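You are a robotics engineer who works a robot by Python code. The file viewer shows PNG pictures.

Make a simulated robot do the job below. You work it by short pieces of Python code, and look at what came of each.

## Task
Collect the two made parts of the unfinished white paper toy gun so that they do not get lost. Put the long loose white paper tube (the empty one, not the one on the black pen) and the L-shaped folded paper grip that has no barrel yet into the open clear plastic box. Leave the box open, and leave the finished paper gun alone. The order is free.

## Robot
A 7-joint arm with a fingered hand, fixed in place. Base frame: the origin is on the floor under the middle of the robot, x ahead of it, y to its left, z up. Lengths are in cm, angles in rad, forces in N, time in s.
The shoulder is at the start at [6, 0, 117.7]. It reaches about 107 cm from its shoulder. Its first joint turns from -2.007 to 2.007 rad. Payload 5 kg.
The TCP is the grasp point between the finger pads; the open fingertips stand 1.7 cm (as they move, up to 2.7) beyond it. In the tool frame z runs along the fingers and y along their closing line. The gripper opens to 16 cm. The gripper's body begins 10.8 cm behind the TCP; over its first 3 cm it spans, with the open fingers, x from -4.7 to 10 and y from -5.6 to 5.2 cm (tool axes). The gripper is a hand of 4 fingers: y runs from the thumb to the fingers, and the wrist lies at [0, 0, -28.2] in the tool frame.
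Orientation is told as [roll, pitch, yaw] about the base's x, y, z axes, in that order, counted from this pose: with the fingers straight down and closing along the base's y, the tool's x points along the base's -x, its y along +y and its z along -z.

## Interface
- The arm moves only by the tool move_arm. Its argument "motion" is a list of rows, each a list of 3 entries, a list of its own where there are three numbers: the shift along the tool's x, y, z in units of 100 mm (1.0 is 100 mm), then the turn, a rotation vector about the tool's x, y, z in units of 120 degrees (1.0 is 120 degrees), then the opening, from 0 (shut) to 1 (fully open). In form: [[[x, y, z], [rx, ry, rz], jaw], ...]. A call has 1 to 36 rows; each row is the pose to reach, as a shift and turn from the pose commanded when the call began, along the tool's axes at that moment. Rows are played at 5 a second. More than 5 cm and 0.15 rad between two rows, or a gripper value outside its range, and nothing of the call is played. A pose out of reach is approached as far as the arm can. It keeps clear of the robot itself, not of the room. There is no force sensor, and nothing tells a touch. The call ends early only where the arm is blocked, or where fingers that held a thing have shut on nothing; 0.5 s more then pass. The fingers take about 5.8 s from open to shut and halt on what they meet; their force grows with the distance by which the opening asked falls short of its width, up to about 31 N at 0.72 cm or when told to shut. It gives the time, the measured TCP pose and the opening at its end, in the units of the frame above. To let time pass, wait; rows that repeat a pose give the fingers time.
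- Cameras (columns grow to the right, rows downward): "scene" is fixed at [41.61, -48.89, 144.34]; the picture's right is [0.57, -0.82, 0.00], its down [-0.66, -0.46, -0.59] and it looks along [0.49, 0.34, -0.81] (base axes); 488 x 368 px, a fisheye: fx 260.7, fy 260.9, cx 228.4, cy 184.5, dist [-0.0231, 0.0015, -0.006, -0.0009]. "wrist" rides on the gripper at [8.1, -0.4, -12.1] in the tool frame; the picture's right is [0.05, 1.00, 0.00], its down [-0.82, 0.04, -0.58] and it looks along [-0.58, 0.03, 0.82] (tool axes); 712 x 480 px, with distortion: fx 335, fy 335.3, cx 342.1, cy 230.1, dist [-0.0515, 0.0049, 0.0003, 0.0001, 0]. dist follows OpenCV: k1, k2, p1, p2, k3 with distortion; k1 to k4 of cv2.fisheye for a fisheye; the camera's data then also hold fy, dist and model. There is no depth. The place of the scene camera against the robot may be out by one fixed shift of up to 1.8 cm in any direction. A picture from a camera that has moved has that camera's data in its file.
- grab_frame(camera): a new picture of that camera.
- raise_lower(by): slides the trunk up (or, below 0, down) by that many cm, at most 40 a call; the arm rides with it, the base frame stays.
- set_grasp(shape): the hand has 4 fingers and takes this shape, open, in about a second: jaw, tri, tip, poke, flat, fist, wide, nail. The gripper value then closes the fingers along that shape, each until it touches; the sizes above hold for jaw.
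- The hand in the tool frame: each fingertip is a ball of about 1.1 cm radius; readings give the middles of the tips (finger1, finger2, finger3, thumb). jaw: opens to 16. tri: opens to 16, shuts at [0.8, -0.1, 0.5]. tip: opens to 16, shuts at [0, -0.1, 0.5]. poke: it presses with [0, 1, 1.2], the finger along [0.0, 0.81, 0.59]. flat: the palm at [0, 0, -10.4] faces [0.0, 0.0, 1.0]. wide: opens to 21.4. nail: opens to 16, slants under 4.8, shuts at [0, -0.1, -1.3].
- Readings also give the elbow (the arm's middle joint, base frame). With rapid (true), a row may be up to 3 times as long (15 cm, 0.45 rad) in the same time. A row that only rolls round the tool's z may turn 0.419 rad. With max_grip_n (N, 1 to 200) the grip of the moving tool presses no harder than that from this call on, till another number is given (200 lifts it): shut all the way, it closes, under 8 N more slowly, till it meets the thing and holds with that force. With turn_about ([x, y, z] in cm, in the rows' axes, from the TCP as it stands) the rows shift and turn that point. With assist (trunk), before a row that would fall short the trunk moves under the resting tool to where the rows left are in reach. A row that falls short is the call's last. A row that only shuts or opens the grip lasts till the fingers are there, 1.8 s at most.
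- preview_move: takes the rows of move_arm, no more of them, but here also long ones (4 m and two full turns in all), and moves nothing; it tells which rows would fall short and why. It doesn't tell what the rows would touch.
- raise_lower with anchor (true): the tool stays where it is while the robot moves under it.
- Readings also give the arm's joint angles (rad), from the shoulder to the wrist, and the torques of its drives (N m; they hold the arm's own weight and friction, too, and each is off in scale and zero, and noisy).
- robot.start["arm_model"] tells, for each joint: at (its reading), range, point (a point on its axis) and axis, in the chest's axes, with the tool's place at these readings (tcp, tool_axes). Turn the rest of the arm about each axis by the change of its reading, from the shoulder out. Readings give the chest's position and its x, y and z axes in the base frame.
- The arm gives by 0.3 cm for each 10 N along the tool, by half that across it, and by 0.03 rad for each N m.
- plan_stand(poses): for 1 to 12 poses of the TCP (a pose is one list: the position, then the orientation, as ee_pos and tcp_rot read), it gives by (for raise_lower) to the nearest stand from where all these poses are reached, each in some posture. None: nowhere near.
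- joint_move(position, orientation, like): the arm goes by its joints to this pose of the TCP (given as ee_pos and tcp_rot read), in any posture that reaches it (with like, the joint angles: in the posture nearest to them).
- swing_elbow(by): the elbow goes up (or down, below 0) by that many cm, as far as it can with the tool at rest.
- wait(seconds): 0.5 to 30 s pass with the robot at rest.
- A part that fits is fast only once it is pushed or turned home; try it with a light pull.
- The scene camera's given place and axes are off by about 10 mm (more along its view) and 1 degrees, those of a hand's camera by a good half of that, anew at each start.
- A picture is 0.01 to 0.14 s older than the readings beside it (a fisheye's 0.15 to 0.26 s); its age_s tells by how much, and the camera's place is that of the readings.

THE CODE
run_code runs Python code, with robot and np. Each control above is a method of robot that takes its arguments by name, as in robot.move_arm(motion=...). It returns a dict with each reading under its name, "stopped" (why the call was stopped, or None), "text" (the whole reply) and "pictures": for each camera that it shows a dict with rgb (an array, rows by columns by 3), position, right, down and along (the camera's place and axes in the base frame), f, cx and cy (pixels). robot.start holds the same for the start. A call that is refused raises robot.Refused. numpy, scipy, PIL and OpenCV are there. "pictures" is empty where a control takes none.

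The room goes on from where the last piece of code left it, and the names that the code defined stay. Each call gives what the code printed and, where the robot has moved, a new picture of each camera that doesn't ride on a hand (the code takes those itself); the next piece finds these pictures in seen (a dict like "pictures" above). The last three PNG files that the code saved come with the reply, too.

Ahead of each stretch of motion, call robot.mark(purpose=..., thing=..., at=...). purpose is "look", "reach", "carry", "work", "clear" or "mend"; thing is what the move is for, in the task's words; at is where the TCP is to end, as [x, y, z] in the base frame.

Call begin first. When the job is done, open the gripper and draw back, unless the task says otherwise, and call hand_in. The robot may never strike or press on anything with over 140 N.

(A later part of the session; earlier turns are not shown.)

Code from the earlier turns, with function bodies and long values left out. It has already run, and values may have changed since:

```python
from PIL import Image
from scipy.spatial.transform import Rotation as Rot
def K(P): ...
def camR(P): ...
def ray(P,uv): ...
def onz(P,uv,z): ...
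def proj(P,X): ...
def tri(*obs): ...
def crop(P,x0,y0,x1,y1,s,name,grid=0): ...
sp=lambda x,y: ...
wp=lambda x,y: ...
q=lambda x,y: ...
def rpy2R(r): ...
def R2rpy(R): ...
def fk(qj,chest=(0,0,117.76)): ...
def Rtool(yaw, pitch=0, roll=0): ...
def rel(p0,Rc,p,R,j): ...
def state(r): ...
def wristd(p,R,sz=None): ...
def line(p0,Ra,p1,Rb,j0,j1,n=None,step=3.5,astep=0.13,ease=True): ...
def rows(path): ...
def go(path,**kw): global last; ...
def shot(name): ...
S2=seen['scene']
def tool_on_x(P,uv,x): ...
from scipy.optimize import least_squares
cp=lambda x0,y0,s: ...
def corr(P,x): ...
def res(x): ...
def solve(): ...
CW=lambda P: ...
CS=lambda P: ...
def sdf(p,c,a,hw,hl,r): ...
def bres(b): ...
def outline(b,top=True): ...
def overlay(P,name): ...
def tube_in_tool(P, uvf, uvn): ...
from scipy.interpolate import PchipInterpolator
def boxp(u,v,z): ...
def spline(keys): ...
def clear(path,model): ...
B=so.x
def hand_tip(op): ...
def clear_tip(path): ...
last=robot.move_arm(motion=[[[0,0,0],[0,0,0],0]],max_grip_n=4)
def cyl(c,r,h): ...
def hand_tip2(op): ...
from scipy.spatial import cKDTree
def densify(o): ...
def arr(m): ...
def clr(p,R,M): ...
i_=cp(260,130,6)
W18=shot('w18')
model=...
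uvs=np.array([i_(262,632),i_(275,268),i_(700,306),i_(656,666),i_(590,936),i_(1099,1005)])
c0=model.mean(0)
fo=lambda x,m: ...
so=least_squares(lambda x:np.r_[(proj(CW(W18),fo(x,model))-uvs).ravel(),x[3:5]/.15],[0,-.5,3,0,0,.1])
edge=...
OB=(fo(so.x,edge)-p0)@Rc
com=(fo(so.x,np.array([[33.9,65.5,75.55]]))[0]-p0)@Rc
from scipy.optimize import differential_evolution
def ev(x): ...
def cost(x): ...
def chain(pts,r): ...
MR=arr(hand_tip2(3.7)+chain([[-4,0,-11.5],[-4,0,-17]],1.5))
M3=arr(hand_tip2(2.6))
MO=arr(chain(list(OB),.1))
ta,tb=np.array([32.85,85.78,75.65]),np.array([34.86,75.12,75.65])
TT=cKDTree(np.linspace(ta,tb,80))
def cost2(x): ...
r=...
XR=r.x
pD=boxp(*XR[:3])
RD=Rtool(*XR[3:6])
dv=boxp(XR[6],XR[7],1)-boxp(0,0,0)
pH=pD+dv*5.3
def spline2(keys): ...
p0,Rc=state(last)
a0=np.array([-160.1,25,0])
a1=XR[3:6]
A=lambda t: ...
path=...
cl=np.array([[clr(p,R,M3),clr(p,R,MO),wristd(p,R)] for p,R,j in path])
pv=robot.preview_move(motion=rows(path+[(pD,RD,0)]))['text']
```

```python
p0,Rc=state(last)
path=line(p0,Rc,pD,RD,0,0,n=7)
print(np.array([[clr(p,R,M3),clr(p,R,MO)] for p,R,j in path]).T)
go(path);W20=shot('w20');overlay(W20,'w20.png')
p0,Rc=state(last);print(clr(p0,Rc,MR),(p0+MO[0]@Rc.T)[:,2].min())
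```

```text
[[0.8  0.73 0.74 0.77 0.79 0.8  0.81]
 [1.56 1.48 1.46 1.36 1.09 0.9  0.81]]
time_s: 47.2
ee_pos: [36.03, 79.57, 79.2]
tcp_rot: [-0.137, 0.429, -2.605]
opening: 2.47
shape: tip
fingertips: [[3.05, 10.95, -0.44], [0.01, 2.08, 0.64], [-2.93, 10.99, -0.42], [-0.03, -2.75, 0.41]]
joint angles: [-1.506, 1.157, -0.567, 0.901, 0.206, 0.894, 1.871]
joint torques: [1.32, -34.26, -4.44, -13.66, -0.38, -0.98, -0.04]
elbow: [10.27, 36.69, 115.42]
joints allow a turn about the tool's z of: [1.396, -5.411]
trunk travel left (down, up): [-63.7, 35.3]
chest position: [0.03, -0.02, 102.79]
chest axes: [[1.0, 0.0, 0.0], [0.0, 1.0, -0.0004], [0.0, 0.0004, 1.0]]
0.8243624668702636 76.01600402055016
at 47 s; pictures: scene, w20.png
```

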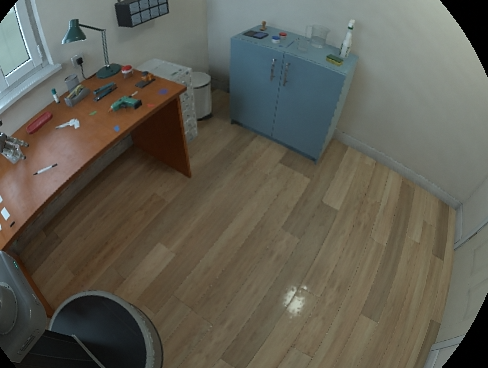

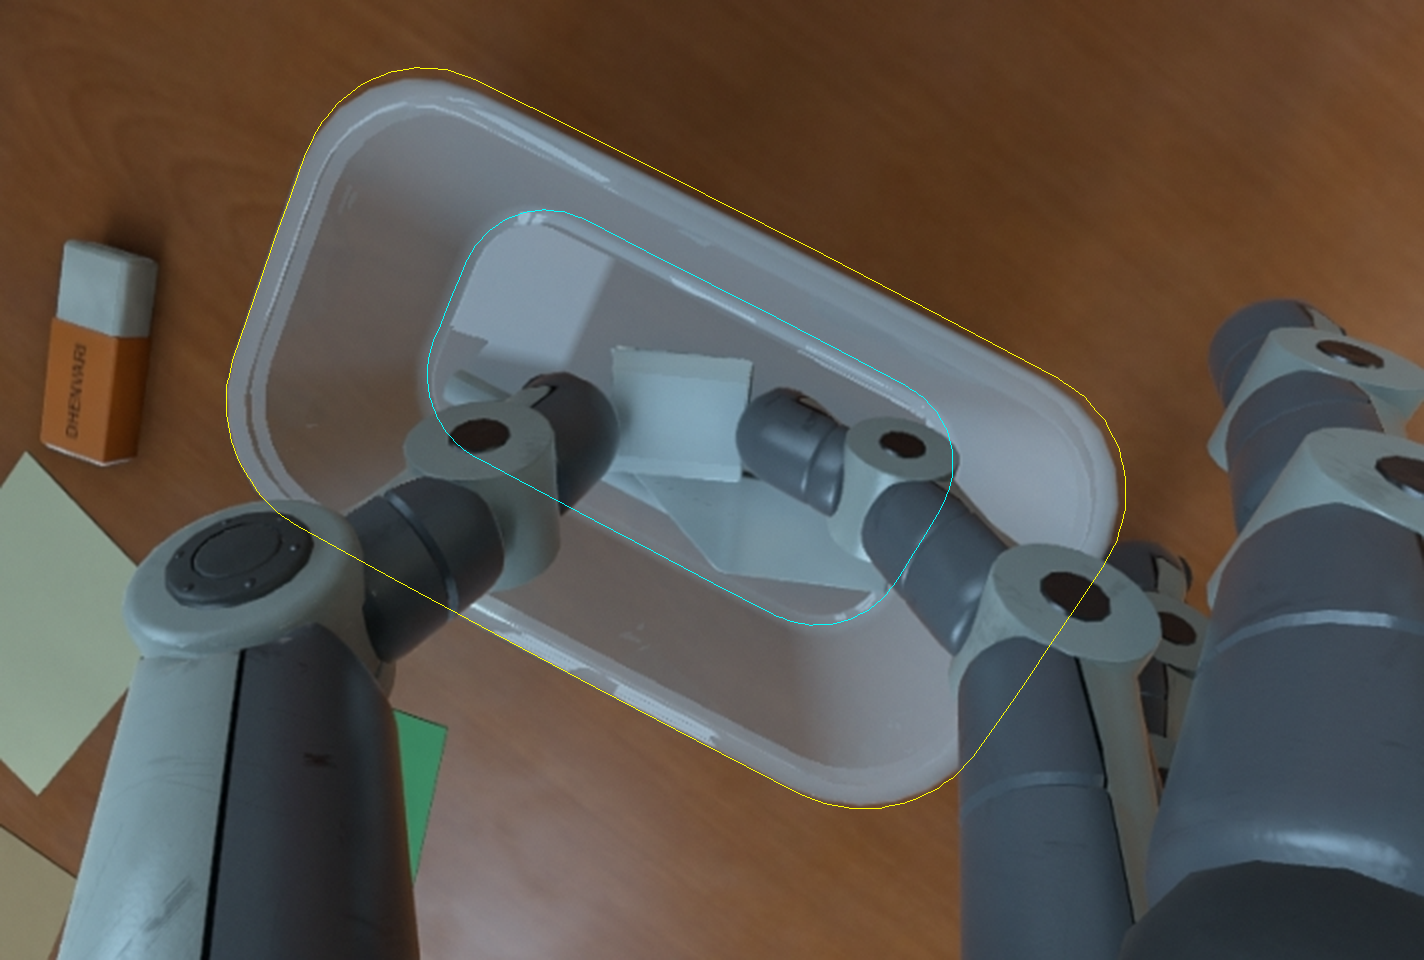

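```python
robot.mark(purpose='clear',thing='L-shaped folded paper grip',at=[38,72,93])
last=robot.move_arm(motion=[[[0,0,0],[0,0,0],.235]]);print(last['text'])
W21=shot('w21')
```

```text
time_s: 48.7
ee_pos: [36.08, 79.52, 79.25]
tcp_rot: [-0.137, 0.431, -2.605]
opening: 3.54
shape: tip
fingertips: [[3.0, 12.38, -1.48], [0.01, 2.9, 0.65], [-3.1, 12.33, -1.4], [-0.03, -3.03, 0.41]]
joint angles: [-1.506, 1.155, -0.567, 0.902, 0.204, 0.894, 1.869]
joint torques: [1.45, -33.27, -4.28, -13.28, -0.4, -0.9, -0.03]
elbow: [10.59, 36.44, 115.26]
joints allow a turn about the tool's z of: [1.396, -5.411]
trunk travel left (down, up): [-63.7, 35.3]
chest position: [0.03, -0.02, 102.79]
chest axes: [[1.0, 0.0, 0.0], [0.0, 1.0, -0.0004], [0.0, 0.0004, 1.0]]
at 49 s; pictures: scene, w21.png
```

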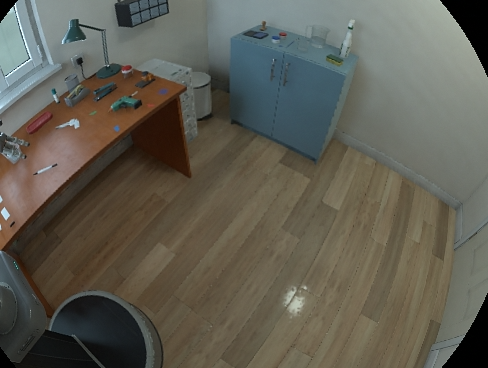

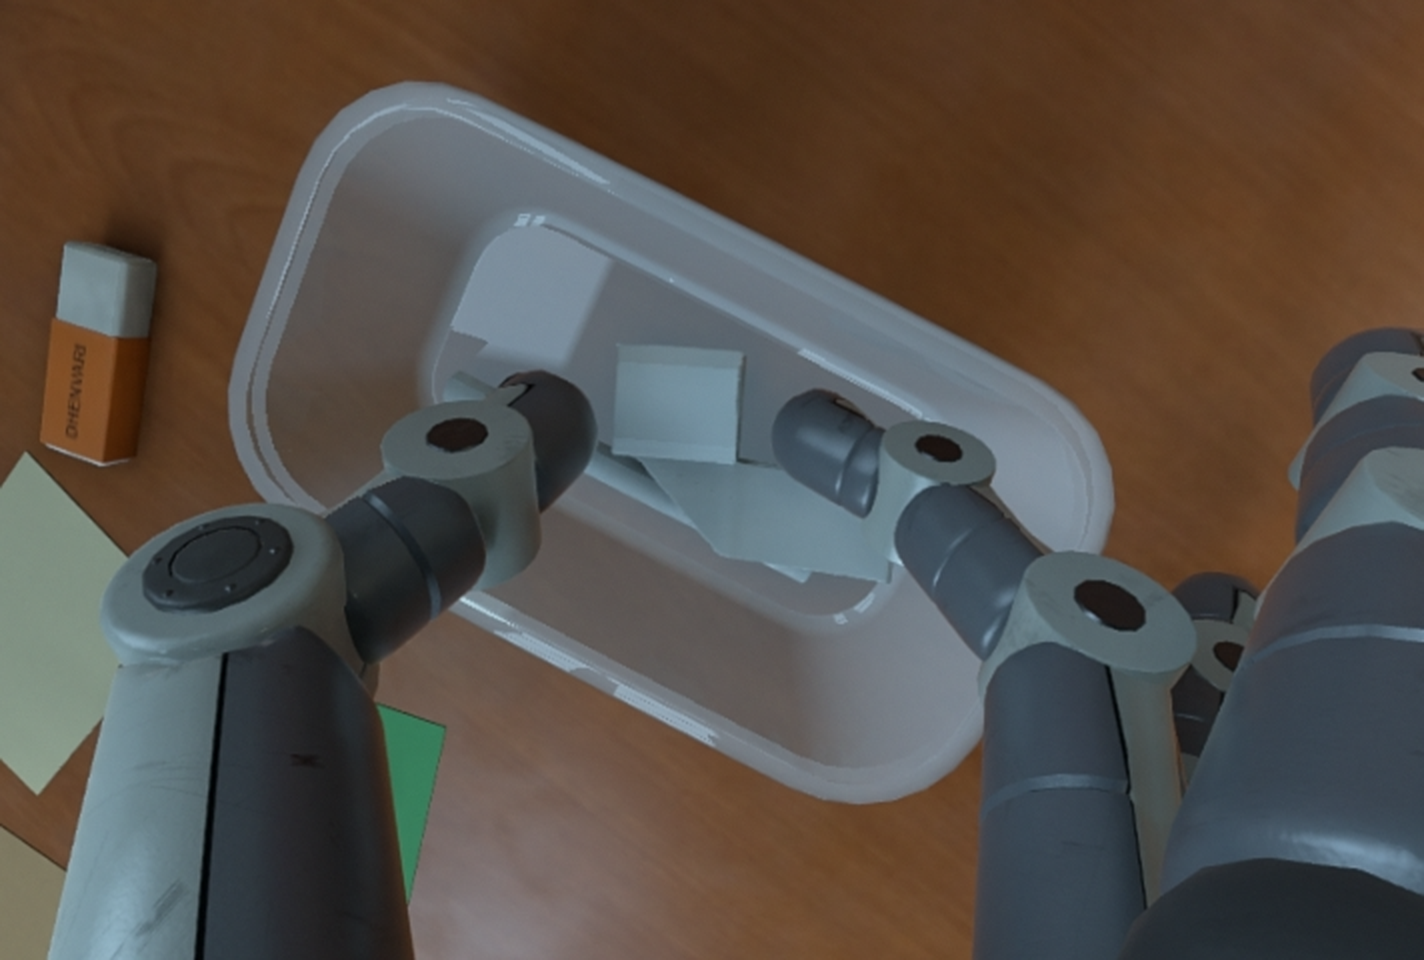

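```python
p0,Rc=state(last)
pE=np.array([37.,70,97])
robot.mark(purpose='clear',thing='open clear plastic box',at=[float(v) for v in pE])
f=PchipInterpolator([0,1,7,10,27,29],np.array([[*p0,.235],[*(p0+dv*.5),.235],[*(p0+dv*6.2),.235],[*(p0+dv*8.6+[0,-.3,0]),.32],[*(pE+[0,.5,-.4]),.94],[*pE,1]]))
path=[(v[:3],Rc,min(1,v[3])) for v in f(np.arange(1,30))]
cl=np.array([[clr(p,R,arr(hand_tip2(16*j))),wristd(p,R)] for p,R,j in path]);print(cl.T)
pv=robot.preview_move(motion=rows(path))['text'];print(pv)
if pv.startswith('every') and cl[:,0].min()>.6:
    go(path);W22=shot('w22');overlay(W22,'w22.png')
    SE=robot.grab_frame(camera='scene')['pictures']['scene']
    Image.fromarray(np.concatenate([S2['rgb'][60:240,0:130],SE['rgb'][60:240,0:130]],1)).resize((1560,1080),Image.BICUBIC).save('b.png')
```

```text
[[ 0.9   0.89  0.88  0.86  0.89  1.14  1.71  2.4   3.13  3.79  4.42  5.1
   5.83  6.59  7.38  8.19  9.02  9.68 10.31 10.98 11.69 12.42 13.15 13.85
  14.51 14.97 15.27 15.52 15.72]
 [73.72 73.86 74.06 74.3  74.54 74.77 74.94 75.08 75.21 75.3  75.29 75.16
  74.91 74.57 74.15 73.66 73.12 72.55 71.95 71.35 70.76 70.19 69.65 69.17
  68.74 68.4  68.14 67.95 67.8 ]]
every row is in reach
fingertips at the last pose, as now bent (base frame): [[45.8, 60.6, 97.9], [38.8, 67.8, 95.9], [41.1, 57.9, 95.4], [35.4, 72.6, 97.0]]
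time_s: 54.9
ee_pos: [37.0, 69.92, 96.86]
tcp_rot: [-0.137, 0.431, -2.605]
opening: 15.97
shape: tip
fingertips: [[3.04, 12.44, -1.5], [0.07, 9.0, 0.54], [-3.03, 12.53, -1.47], [-0.01, -9.27, 0.38]]
joint angles: [-1.583, 0.721, -0.632, 1.26, 0.098, 0.981, 1.73]
joint torques: [0.66, -27.36, -4.12, -14.16, -0.31, -1.07, -0.05]
elbow: [8.13, 27.96, 129.9]
joints allow a turn about the tool's z of: [1.745, -5.236]
trunk travel left (down, up): [-63.7, 35.3]
chest position: [0.03, -0.03, 102.79]
chest axes: [[1.0, 0.0, 0.0], [0.0, 1.0, -0.0003], [0.0, 0.0003, 1.0]]
at 55 s; pictures: scene, w22.png, b.png
```

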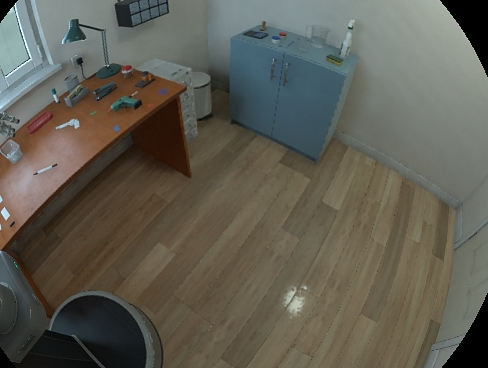

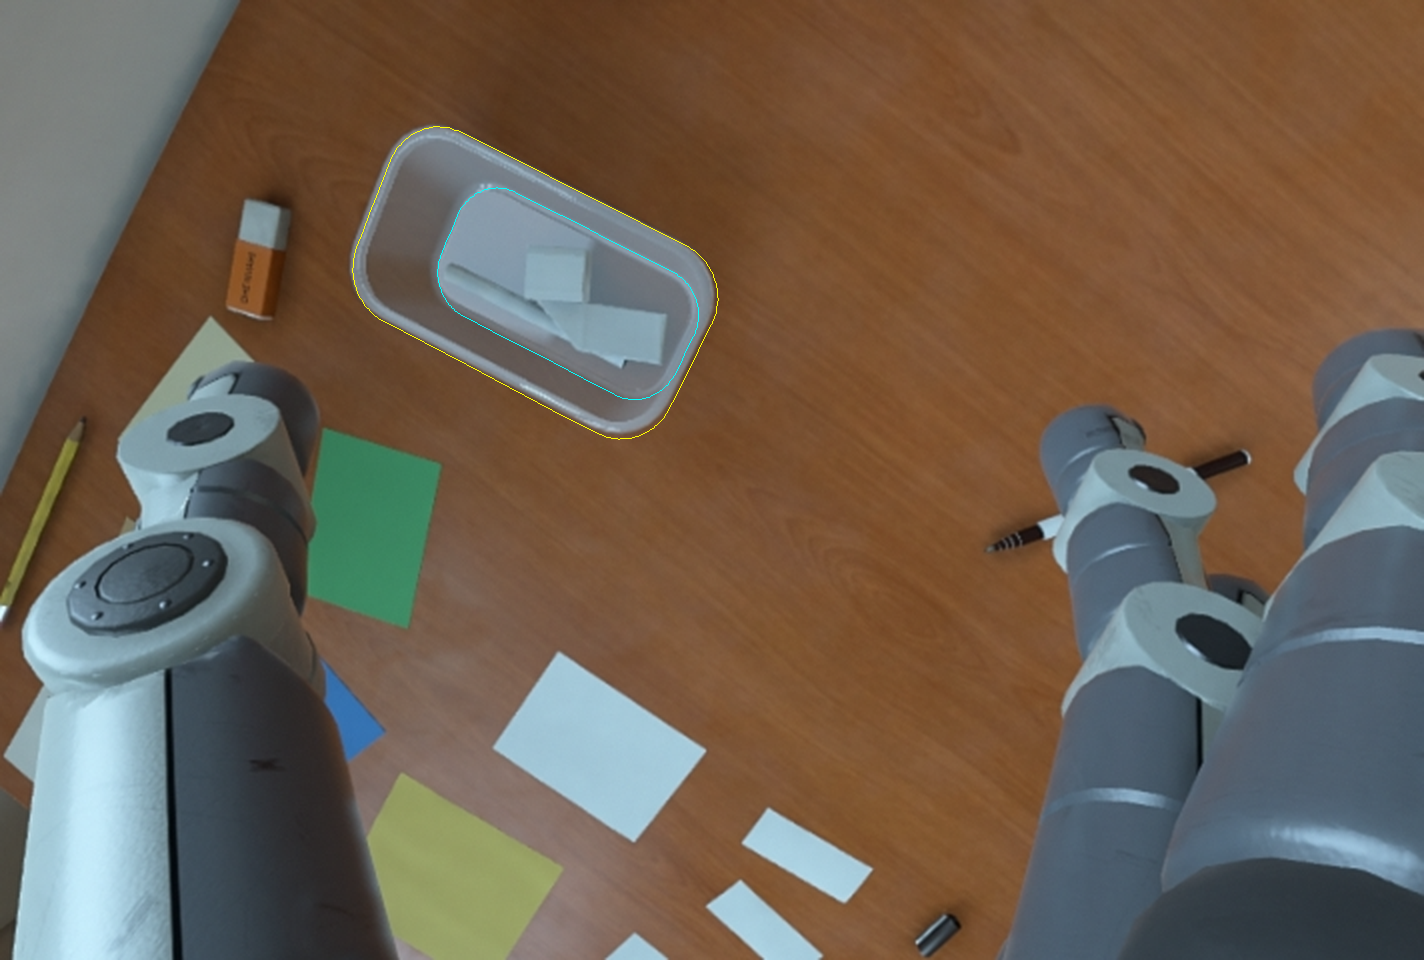

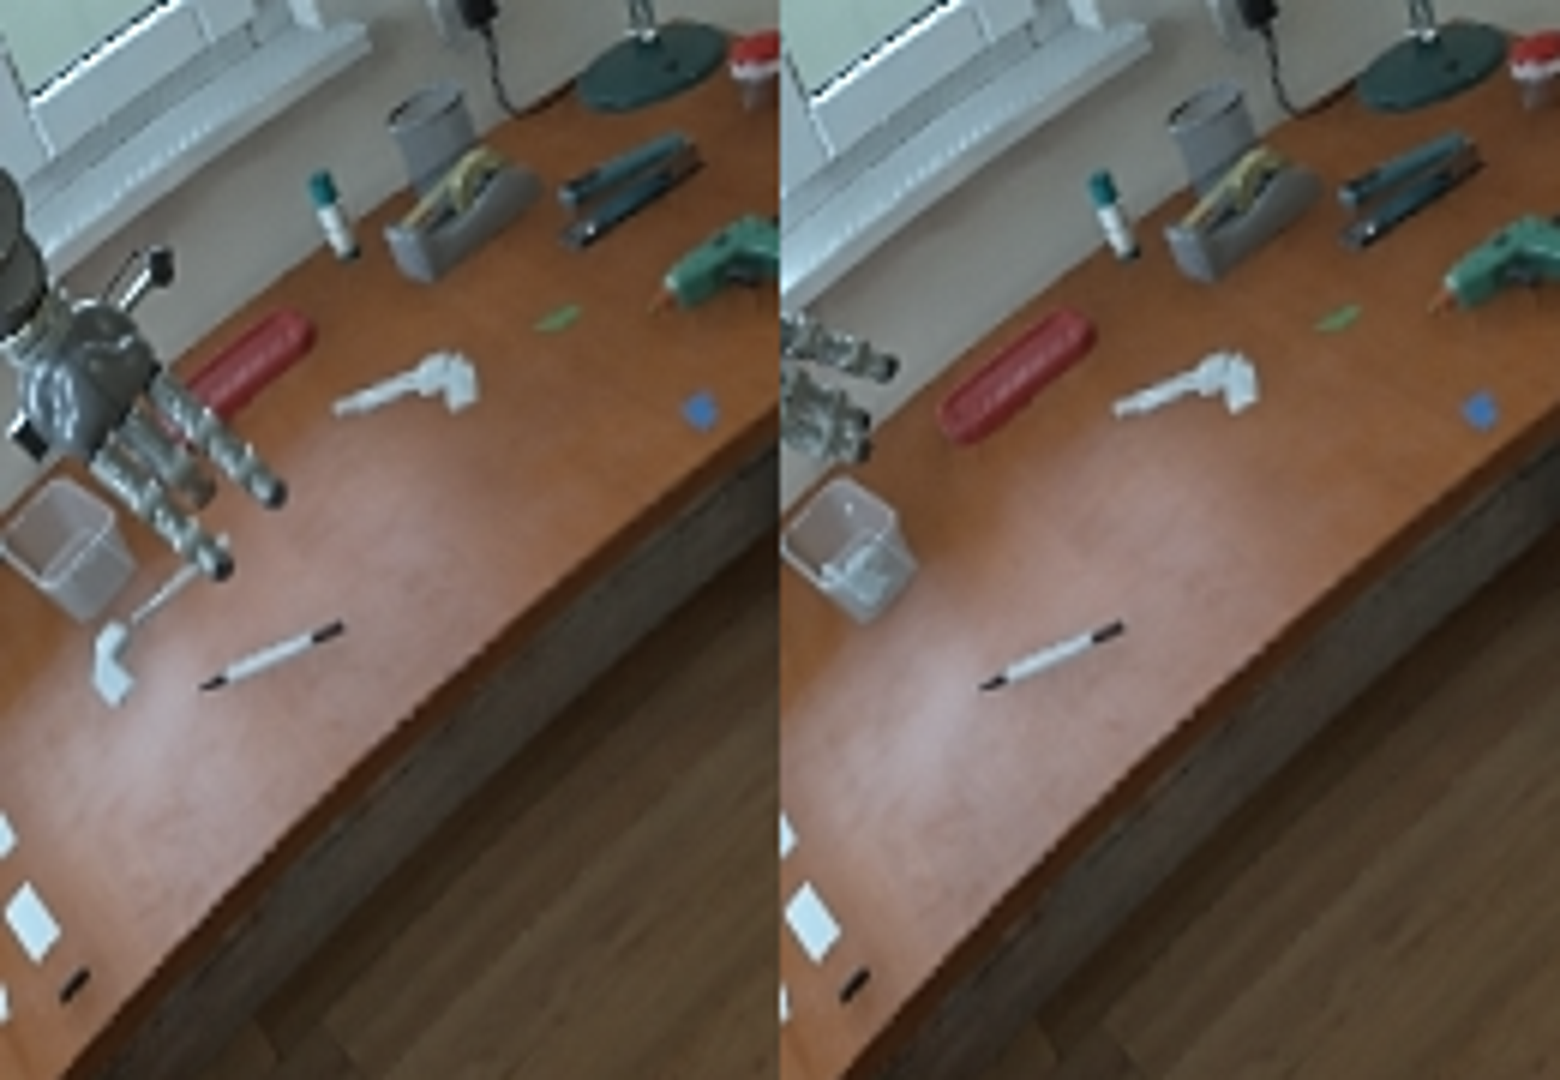

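Request:
hand_in()

```text
Handed in.
```

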